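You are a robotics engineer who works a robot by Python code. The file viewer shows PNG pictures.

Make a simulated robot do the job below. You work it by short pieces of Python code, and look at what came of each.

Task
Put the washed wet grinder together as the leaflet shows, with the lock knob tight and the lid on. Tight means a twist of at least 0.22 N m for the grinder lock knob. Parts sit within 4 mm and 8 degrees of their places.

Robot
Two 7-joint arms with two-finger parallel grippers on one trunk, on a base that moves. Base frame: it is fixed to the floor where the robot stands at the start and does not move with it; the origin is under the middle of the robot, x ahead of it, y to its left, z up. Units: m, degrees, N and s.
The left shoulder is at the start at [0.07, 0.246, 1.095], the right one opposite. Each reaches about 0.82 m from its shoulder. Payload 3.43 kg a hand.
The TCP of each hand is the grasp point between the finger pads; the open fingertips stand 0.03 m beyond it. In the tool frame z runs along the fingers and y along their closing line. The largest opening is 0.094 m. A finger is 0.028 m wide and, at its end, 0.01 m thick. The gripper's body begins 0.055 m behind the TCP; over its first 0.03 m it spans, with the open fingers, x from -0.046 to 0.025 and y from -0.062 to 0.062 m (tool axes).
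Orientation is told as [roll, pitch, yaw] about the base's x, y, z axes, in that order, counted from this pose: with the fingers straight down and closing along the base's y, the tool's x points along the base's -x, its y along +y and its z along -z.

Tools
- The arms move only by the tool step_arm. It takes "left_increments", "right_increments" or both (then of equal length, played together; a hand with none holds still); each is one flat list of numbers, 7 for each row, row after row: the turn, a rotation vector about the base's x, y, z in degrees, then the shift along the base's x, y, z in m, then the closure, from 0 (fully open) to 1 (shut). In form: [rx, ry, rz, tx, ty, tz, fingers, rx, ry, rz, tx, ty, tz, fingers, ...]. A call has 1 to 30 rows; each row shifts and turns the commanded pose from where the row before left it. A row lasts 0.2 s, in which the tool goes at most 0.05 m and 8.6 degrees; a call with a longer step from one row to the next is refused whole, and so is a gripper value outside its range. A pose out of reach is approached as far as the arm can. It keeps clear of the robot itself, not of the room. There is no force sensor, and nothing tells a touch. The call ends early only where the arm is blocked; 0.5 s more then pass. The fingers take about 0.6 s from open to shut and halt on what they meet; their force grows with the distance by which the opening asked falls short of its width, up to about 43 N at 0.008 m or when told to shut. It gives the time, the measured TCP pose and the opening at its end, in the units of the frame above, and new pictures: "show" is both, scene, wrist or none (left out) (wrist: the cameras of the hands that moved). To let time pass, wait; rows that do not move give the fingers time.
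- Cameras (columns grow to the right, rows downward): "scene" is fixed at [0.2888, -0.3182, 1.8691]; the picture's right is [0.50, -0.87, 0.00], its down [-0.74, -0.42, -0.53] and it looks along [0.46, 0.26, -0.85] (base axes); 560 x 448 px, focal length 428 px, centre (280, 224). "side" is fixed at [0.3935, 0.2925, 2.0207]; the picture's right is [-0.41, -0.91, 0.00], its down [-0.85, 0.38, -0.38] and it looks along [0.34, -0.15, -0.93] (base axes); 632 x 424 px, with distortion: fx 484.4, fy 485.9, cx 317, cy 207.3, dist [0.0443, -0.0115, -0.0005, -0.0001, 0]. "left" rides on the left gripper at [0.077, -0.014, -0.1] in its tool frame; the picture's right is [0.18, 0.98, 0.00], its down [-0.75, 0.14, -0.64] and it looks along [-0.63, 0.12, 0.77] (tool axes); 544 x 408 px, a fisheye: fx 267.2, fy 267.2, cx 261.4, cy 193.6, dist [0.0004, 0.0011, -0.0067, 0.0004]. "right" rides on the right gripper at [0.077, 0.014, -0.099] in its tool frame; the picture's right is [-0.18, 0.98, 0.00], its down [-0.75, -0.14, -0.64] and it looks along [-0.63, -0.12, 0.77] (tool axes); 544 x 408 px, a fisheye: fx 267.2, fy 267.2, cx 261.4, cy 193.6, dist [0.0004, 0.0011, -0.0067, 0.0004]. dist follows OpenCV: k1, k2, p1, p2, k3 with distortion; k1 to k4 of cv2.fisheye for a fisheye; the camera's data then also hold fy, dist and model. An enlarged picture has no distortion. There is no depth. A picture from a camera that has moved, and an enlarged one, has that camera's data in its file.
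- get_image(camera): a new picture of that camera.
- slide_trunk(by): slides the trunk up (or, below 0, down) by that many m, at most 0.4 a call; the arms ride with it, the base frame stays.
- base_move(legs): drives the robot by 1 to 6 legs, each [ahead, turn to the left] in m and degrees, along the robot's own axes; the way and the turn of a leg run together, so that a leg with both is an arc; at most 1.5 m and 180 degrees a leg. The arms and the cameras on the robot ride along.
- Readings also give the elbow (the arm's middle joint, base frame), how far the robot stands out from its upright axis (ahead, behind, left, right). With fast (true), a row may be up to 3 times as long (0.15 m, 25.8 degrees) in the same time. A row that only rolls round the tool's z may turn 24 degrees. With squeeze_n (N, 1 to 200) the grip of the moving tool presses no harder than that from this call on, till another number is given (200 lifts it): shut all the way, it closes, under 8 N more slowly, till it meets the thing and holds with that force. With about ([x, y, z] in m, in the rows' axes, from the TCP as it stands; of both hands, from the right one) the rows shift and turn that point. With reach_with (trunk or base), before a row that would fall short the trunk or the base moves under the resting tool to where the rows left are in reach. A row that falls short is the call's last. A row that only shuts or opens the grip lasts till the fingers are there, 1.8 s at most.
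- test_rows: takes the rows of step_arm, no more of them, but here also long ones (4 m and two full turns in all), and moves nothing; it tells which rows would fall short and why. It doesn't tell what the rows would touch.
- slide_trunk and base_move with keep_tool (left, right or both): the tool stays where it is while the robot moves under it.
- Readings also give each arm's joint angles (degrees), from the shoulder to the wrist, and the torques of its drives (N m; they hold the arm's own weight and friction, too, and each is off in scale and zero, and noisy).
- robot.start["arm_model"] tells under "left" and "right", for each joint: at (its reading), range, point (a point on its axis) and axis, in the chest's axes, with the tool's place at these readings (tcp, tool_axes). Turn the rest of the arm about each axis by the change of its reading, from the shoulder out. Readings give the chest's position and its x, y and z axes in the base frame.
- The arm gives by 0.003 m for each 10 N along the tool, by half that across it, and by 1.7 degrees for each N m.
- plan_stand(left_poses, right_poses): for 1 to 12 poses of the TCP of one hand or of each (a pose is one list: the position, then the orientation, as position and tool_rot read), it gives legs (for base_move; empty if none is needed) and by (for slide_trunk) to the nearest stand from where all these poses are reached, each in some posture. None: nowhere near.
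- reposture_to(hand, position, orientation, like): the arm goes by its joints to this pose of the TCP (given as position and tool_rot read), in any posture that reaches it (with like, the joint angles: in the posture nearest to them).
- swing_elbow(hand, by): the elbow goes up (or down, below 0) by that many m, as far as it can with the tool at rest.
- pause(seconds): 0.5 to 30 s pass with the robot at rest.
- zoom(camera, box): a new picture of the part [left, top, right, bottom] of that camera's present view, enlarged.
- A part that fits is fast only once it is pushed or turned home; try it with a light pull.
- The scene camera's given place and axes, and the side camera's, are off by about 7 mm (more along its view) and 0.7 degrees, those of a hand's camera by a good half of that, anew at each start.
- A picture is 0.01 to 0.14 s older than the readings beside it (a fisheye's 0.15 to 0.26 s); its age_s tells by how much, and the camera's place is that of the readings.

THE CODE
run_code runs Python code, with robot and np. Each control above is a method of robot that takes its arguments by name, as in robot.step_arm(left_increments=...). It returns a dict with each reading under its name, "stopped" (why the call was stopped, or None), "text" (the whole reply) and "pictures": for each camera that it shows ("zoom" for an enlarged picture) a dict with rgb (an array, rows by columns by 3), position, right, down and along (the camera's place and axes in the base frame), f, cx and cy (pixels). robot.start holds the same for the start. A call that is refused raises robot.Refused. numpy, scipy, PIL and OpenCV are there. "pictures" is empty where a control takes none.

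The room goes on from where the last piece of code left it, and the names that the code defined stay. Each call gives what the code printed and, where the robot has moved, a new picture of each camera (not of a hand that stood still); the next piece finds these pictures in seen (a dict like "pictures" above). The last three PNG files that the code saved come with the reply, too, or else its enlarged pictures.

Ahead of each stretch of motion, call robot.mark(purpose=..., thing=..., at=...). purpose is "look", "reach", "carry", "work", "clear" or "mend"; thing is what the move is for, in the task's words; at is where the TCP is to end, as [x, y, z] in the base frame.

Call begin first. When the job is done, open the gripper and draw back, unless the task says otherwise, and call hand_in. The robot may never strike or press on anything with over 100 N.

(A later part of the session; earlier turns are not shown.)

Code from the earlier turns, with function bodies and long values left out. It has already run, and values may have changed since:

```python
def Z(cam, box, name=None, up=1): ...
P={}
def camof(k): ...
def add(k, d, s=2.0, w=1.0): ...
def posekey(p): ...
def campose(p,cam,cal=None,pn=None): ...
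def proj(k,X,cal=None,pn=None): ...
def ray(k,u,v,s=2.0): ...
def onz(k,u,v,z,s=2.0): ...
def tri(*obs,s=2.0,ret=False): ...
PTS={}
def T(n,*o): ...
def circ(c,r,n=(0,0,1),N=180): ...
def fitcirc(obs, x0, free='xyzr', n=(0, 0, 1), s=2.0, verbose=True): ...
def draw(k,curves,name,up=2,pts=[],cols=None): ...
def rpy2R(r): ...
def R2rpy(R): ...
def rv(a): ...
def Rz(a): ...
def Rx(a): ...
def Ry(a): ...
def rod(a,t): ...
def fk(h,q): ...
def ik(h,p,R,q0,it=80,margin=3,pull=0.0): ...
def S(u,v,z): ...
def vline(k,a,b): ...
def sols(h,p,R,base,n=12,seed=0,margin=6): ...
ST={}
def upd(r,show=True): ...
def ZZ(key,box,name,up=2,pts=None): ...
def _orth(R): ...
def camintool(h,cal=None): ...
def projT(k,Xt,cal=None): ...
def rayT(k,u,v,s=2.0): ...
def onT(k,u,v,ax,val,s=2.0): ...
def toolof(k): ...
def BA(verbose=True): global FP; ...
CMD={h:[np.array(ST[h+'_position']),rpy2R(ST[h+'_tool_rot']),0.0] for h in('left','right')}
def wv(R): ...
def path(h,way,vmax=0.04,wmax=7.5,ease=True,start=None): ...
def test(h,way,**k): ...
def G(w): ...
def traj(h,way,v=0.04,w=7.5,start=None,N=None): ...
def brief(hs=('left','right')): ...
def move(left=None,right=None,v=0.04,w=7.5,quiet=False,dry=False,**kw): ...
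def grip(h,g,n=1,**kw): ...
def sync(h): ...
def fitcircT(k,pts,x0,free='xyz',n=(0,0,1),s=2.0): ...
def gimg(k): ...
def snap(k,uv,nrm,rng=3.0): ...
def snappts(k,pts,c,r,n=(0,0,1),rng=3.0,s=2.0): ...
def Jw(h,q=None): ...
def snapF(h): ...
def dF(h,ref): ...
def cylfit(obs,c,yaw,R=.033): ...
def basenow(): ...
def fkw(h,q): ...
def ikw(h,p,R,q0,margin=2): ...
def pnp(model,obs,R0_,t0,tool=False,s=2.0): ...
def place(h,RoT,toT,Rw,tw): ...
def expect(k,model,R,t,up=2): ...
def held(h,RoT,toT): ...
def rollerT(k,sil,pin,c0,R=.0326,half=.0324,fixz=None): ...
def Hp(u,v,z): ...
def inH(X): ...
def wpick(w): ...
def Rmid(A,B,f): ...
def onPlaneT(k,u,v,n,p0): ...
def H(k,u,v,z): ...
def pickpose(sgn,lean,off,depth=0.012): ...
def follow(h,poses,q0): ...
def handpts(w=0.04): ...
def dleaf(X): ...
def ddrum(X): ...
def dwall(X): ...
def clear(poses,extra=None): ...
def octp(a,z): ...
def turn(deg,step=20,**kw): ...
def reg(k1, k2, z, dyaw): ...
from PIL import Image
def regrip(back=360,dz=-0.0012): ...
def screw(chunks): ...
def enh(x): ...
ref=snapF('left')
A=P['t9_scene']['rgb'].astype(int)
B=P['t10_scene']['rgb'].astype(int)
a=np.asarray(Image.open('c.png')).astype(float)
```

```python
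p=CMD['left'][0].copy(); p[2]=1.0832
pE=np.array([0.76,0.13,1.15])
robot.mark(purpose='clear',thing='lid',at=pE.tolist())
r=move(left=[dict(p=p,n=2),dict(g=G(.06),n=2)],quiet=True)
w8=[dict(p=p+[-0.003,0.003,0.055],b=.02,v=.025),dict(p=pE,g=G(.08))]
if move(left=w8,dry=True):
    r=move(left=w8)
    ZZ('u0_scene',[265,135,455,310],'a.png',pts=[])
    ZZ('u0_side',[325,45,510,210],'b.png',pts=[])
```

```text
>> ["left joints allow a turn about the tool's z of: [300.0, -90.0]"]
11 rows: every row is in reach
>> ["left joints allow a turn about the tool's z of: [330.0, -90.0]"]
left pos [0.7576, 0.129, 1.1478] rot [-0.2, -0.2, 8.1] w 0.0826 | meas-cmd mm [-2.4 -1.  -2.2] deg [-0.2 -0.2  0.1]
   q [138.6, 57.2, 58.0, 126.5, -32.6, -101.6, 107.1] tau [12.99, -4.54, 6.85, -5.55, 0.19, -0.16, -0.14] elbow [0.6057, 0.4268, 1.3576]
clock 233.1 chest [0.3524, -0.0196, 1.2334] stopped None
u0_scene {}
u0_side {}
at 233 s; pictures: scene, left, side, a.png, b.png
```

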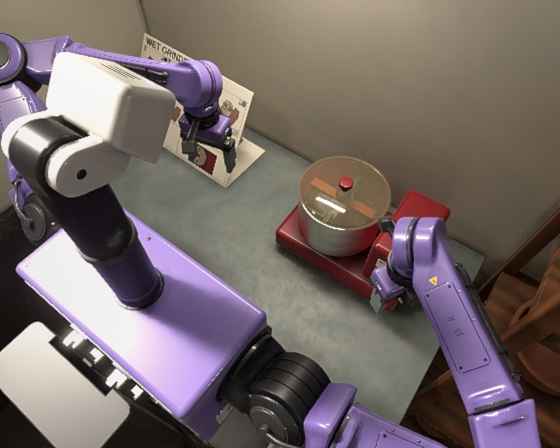

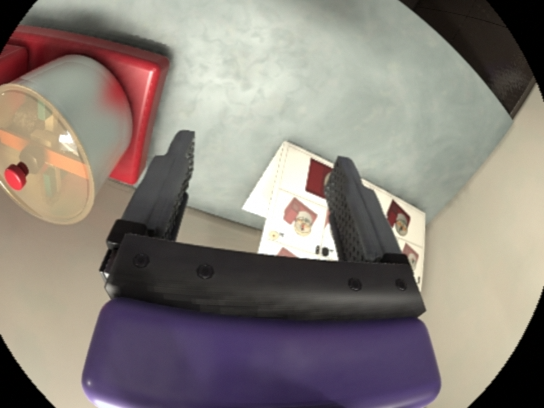

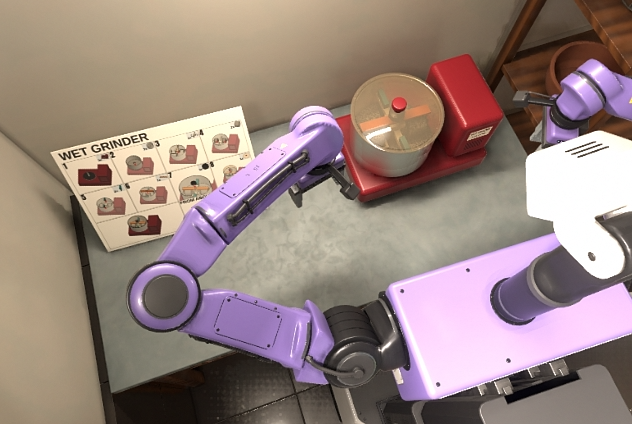

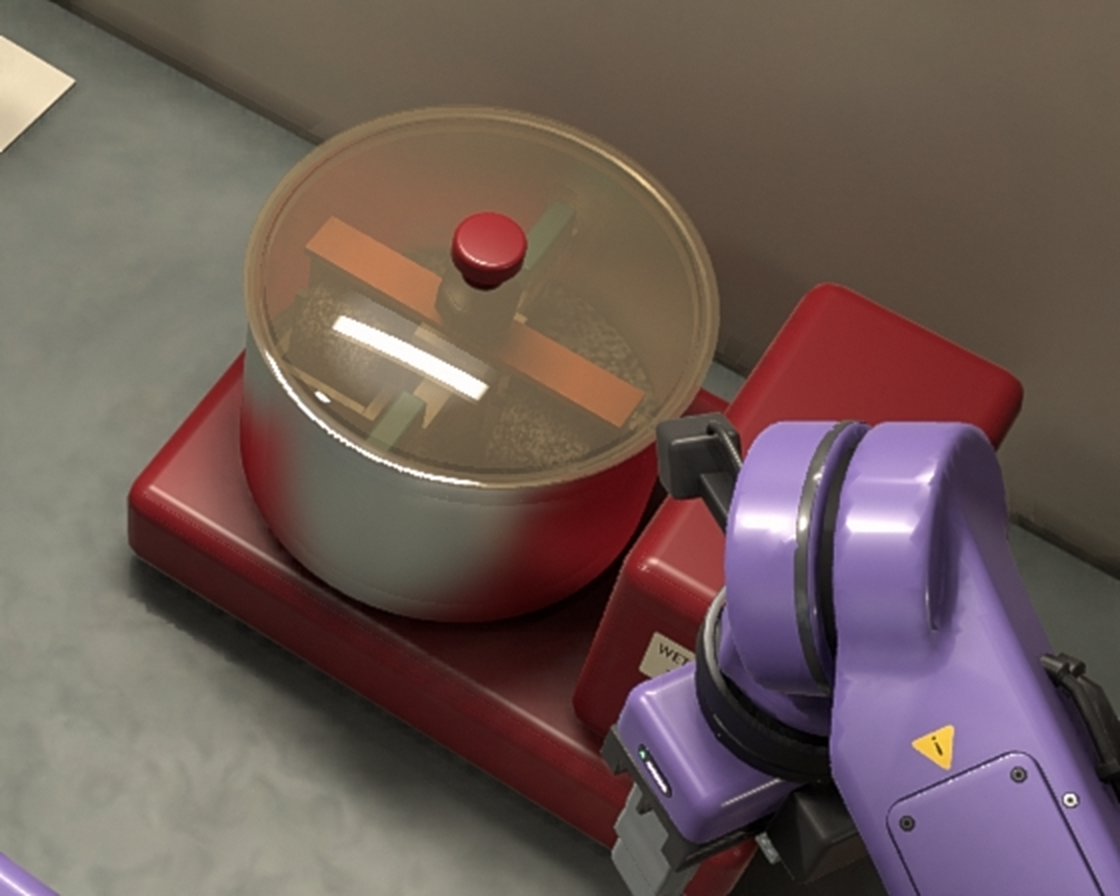

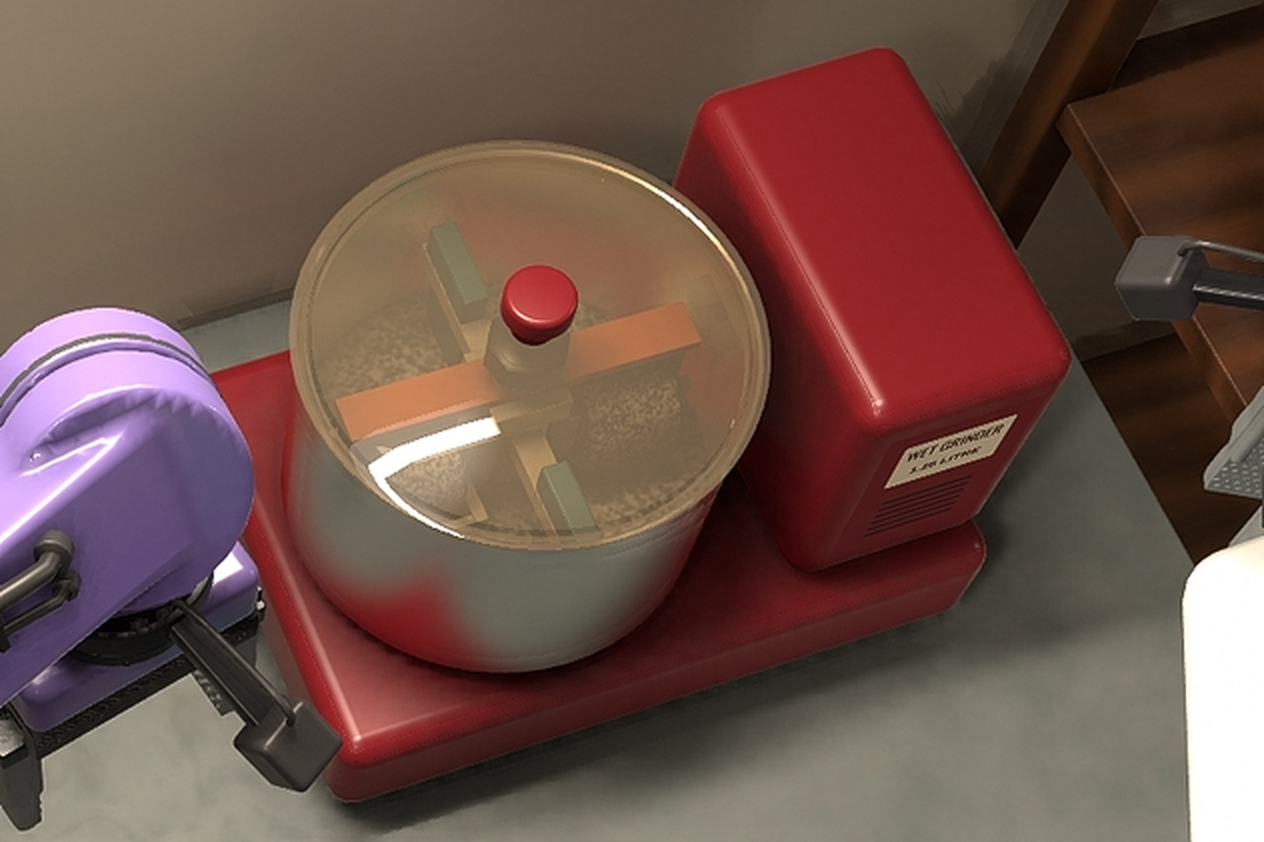

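```python
X,e=tri(('u0_side',540,296),('u0_scene',490,239),ret=True); print('lid handle',X,e,'off the stud axis mm',np.round(1000*(X[:2]-PTS['tip'][:2]),1))
ZZ('u1_left',[0,45,170,235],'a.png',pts=[])
print(ST['left_width'],ST['right_width'],ST['right_position'])
```

```text
lid handle [ 0.8989 -0.1437  1.0708] [np.float64(0.23), np.float64(0.23)] off the stud axis mm [-0.2  0.8]
u1_left {}
0.0826 0.0416 [0.6581, -0.3403, 1.1287]
at 233 s; pictures: a.png
```

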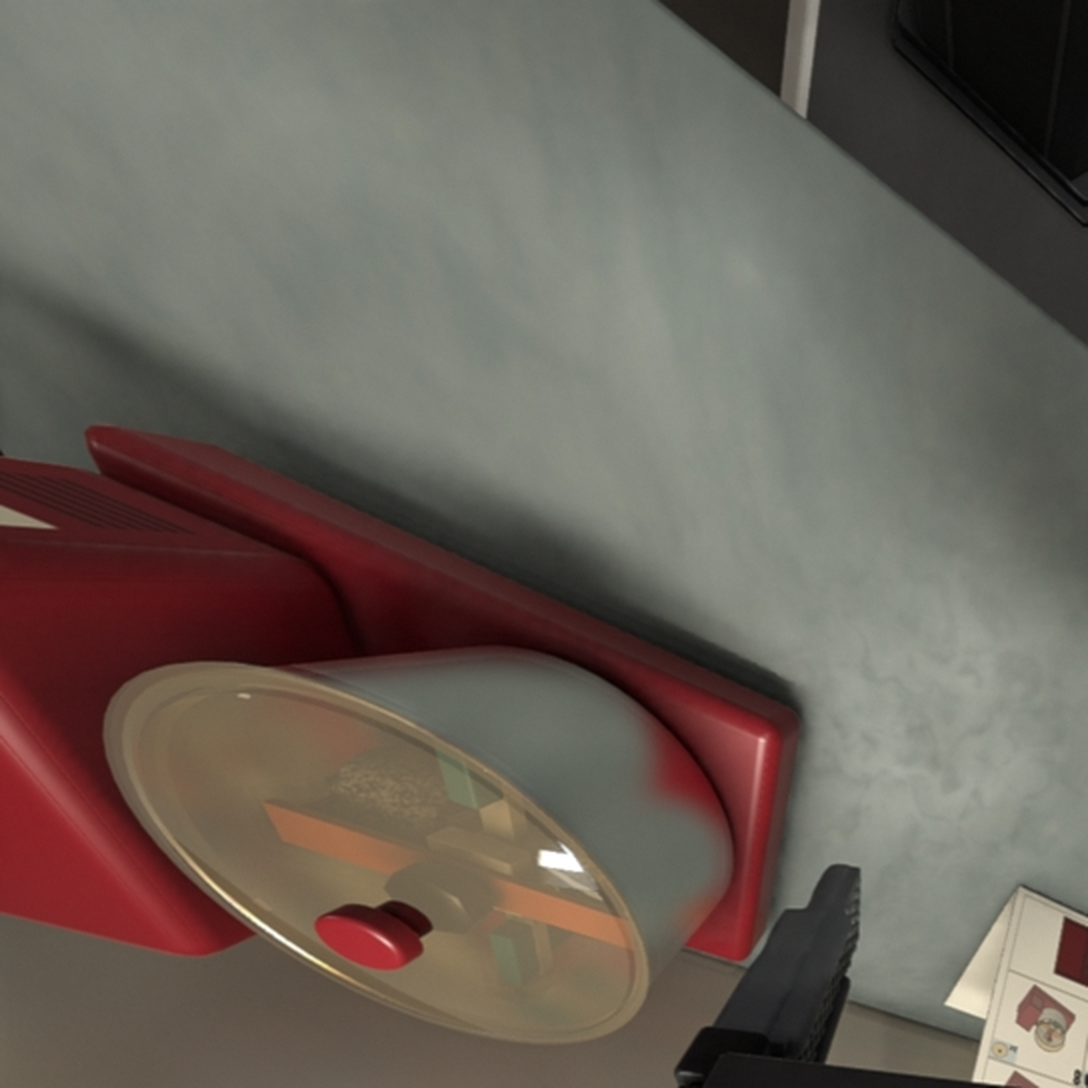

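```python
ZZ('u2_scene',[295,178,355,238],'a.png',pts=[])
ZZ('u2_side',[370,110,450,165],'c.png',pts=[])
A=P['t10_scene']['rgb'].astype(int); B=P['u2_scene']['rgb'].astype(int)
d1=np.clip(128+2*(B-A),0,255).astype(np.uint8)
A=P['t9_side']['rgb'].astype(int); B=P['u2_side']['rgb'].astype(int)
d2=np.clip(128+2*(B-A),0,255).astype(np.uint8)
Image.fromarray(d1).resize((1120,896),Image.BICUBIC).save('b.png'); Image.fromarray(d2).resize((1264,842),Image.BICUBIC).save('c.png')
```

```text
u2_scene {}
u2_side {}
at 233 s; pictures: a.png, b.png, c.png
```

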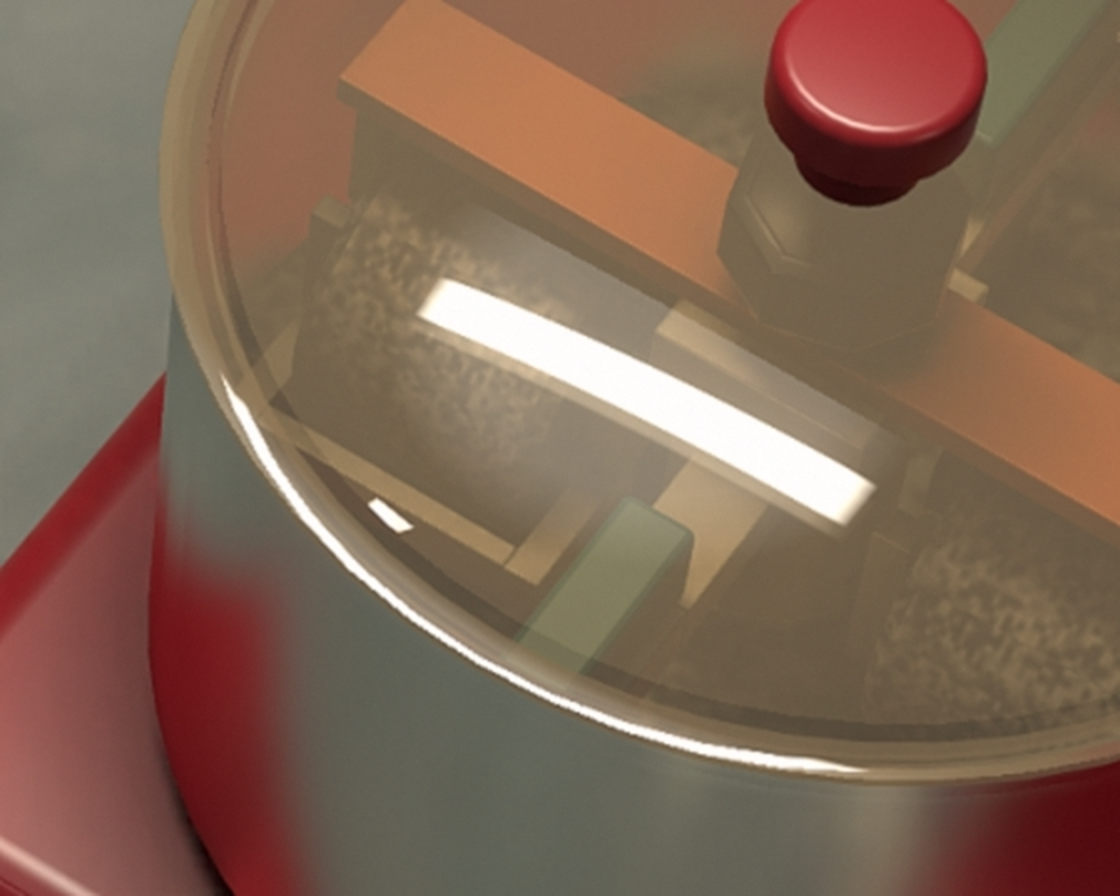

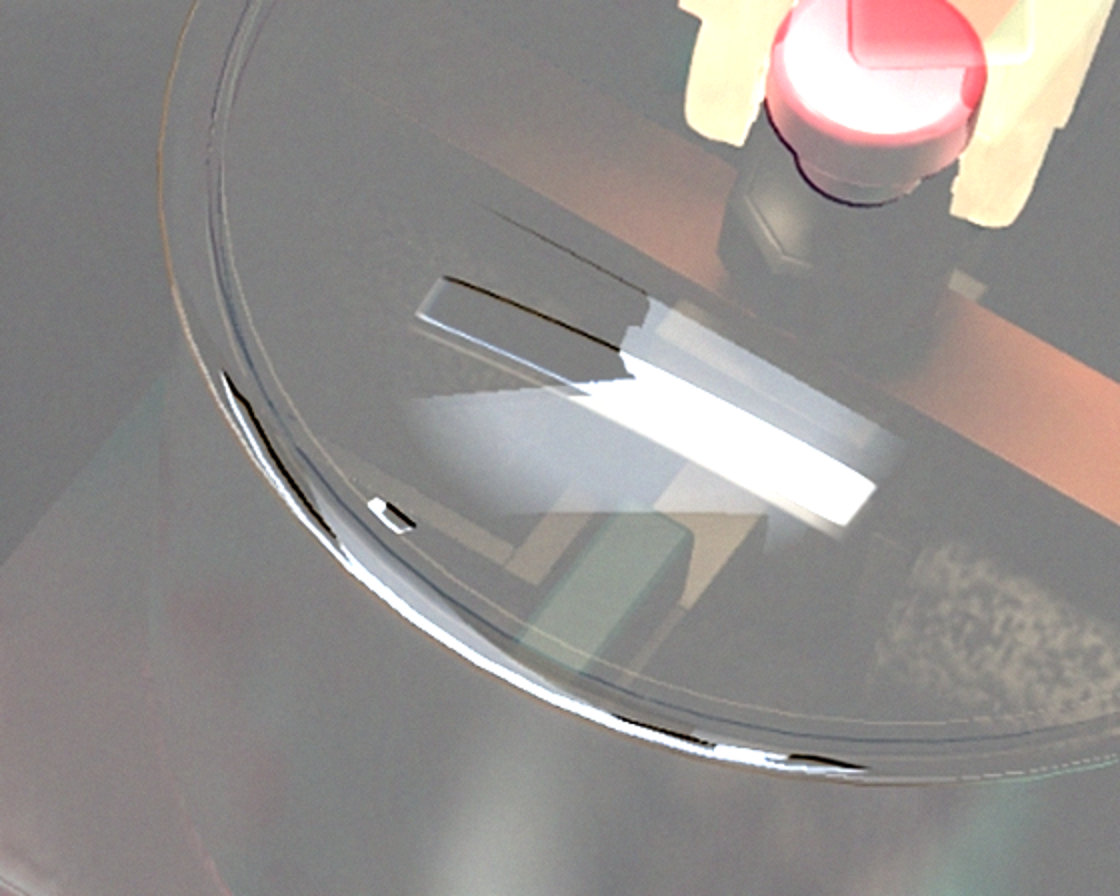

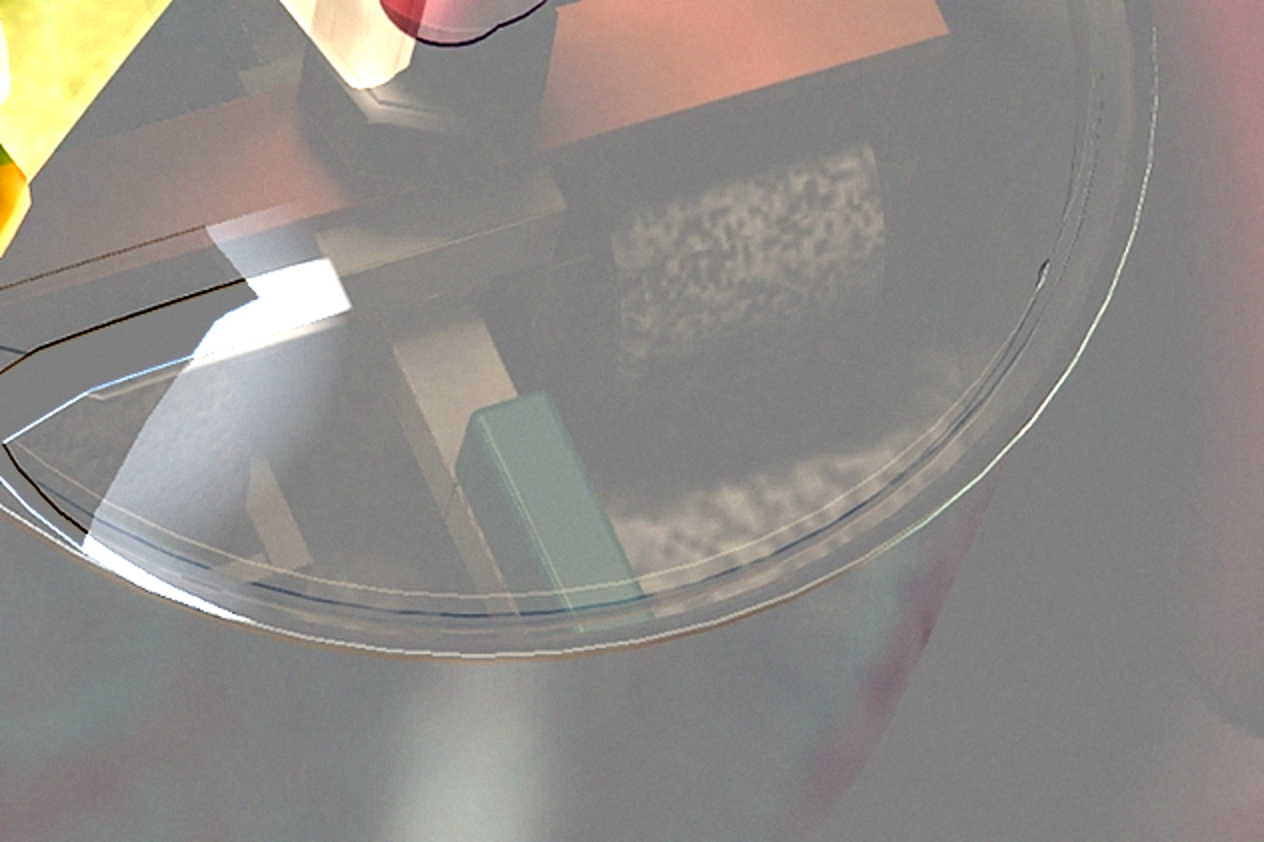

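Request:
hand_in()

```text
Handed in.
```

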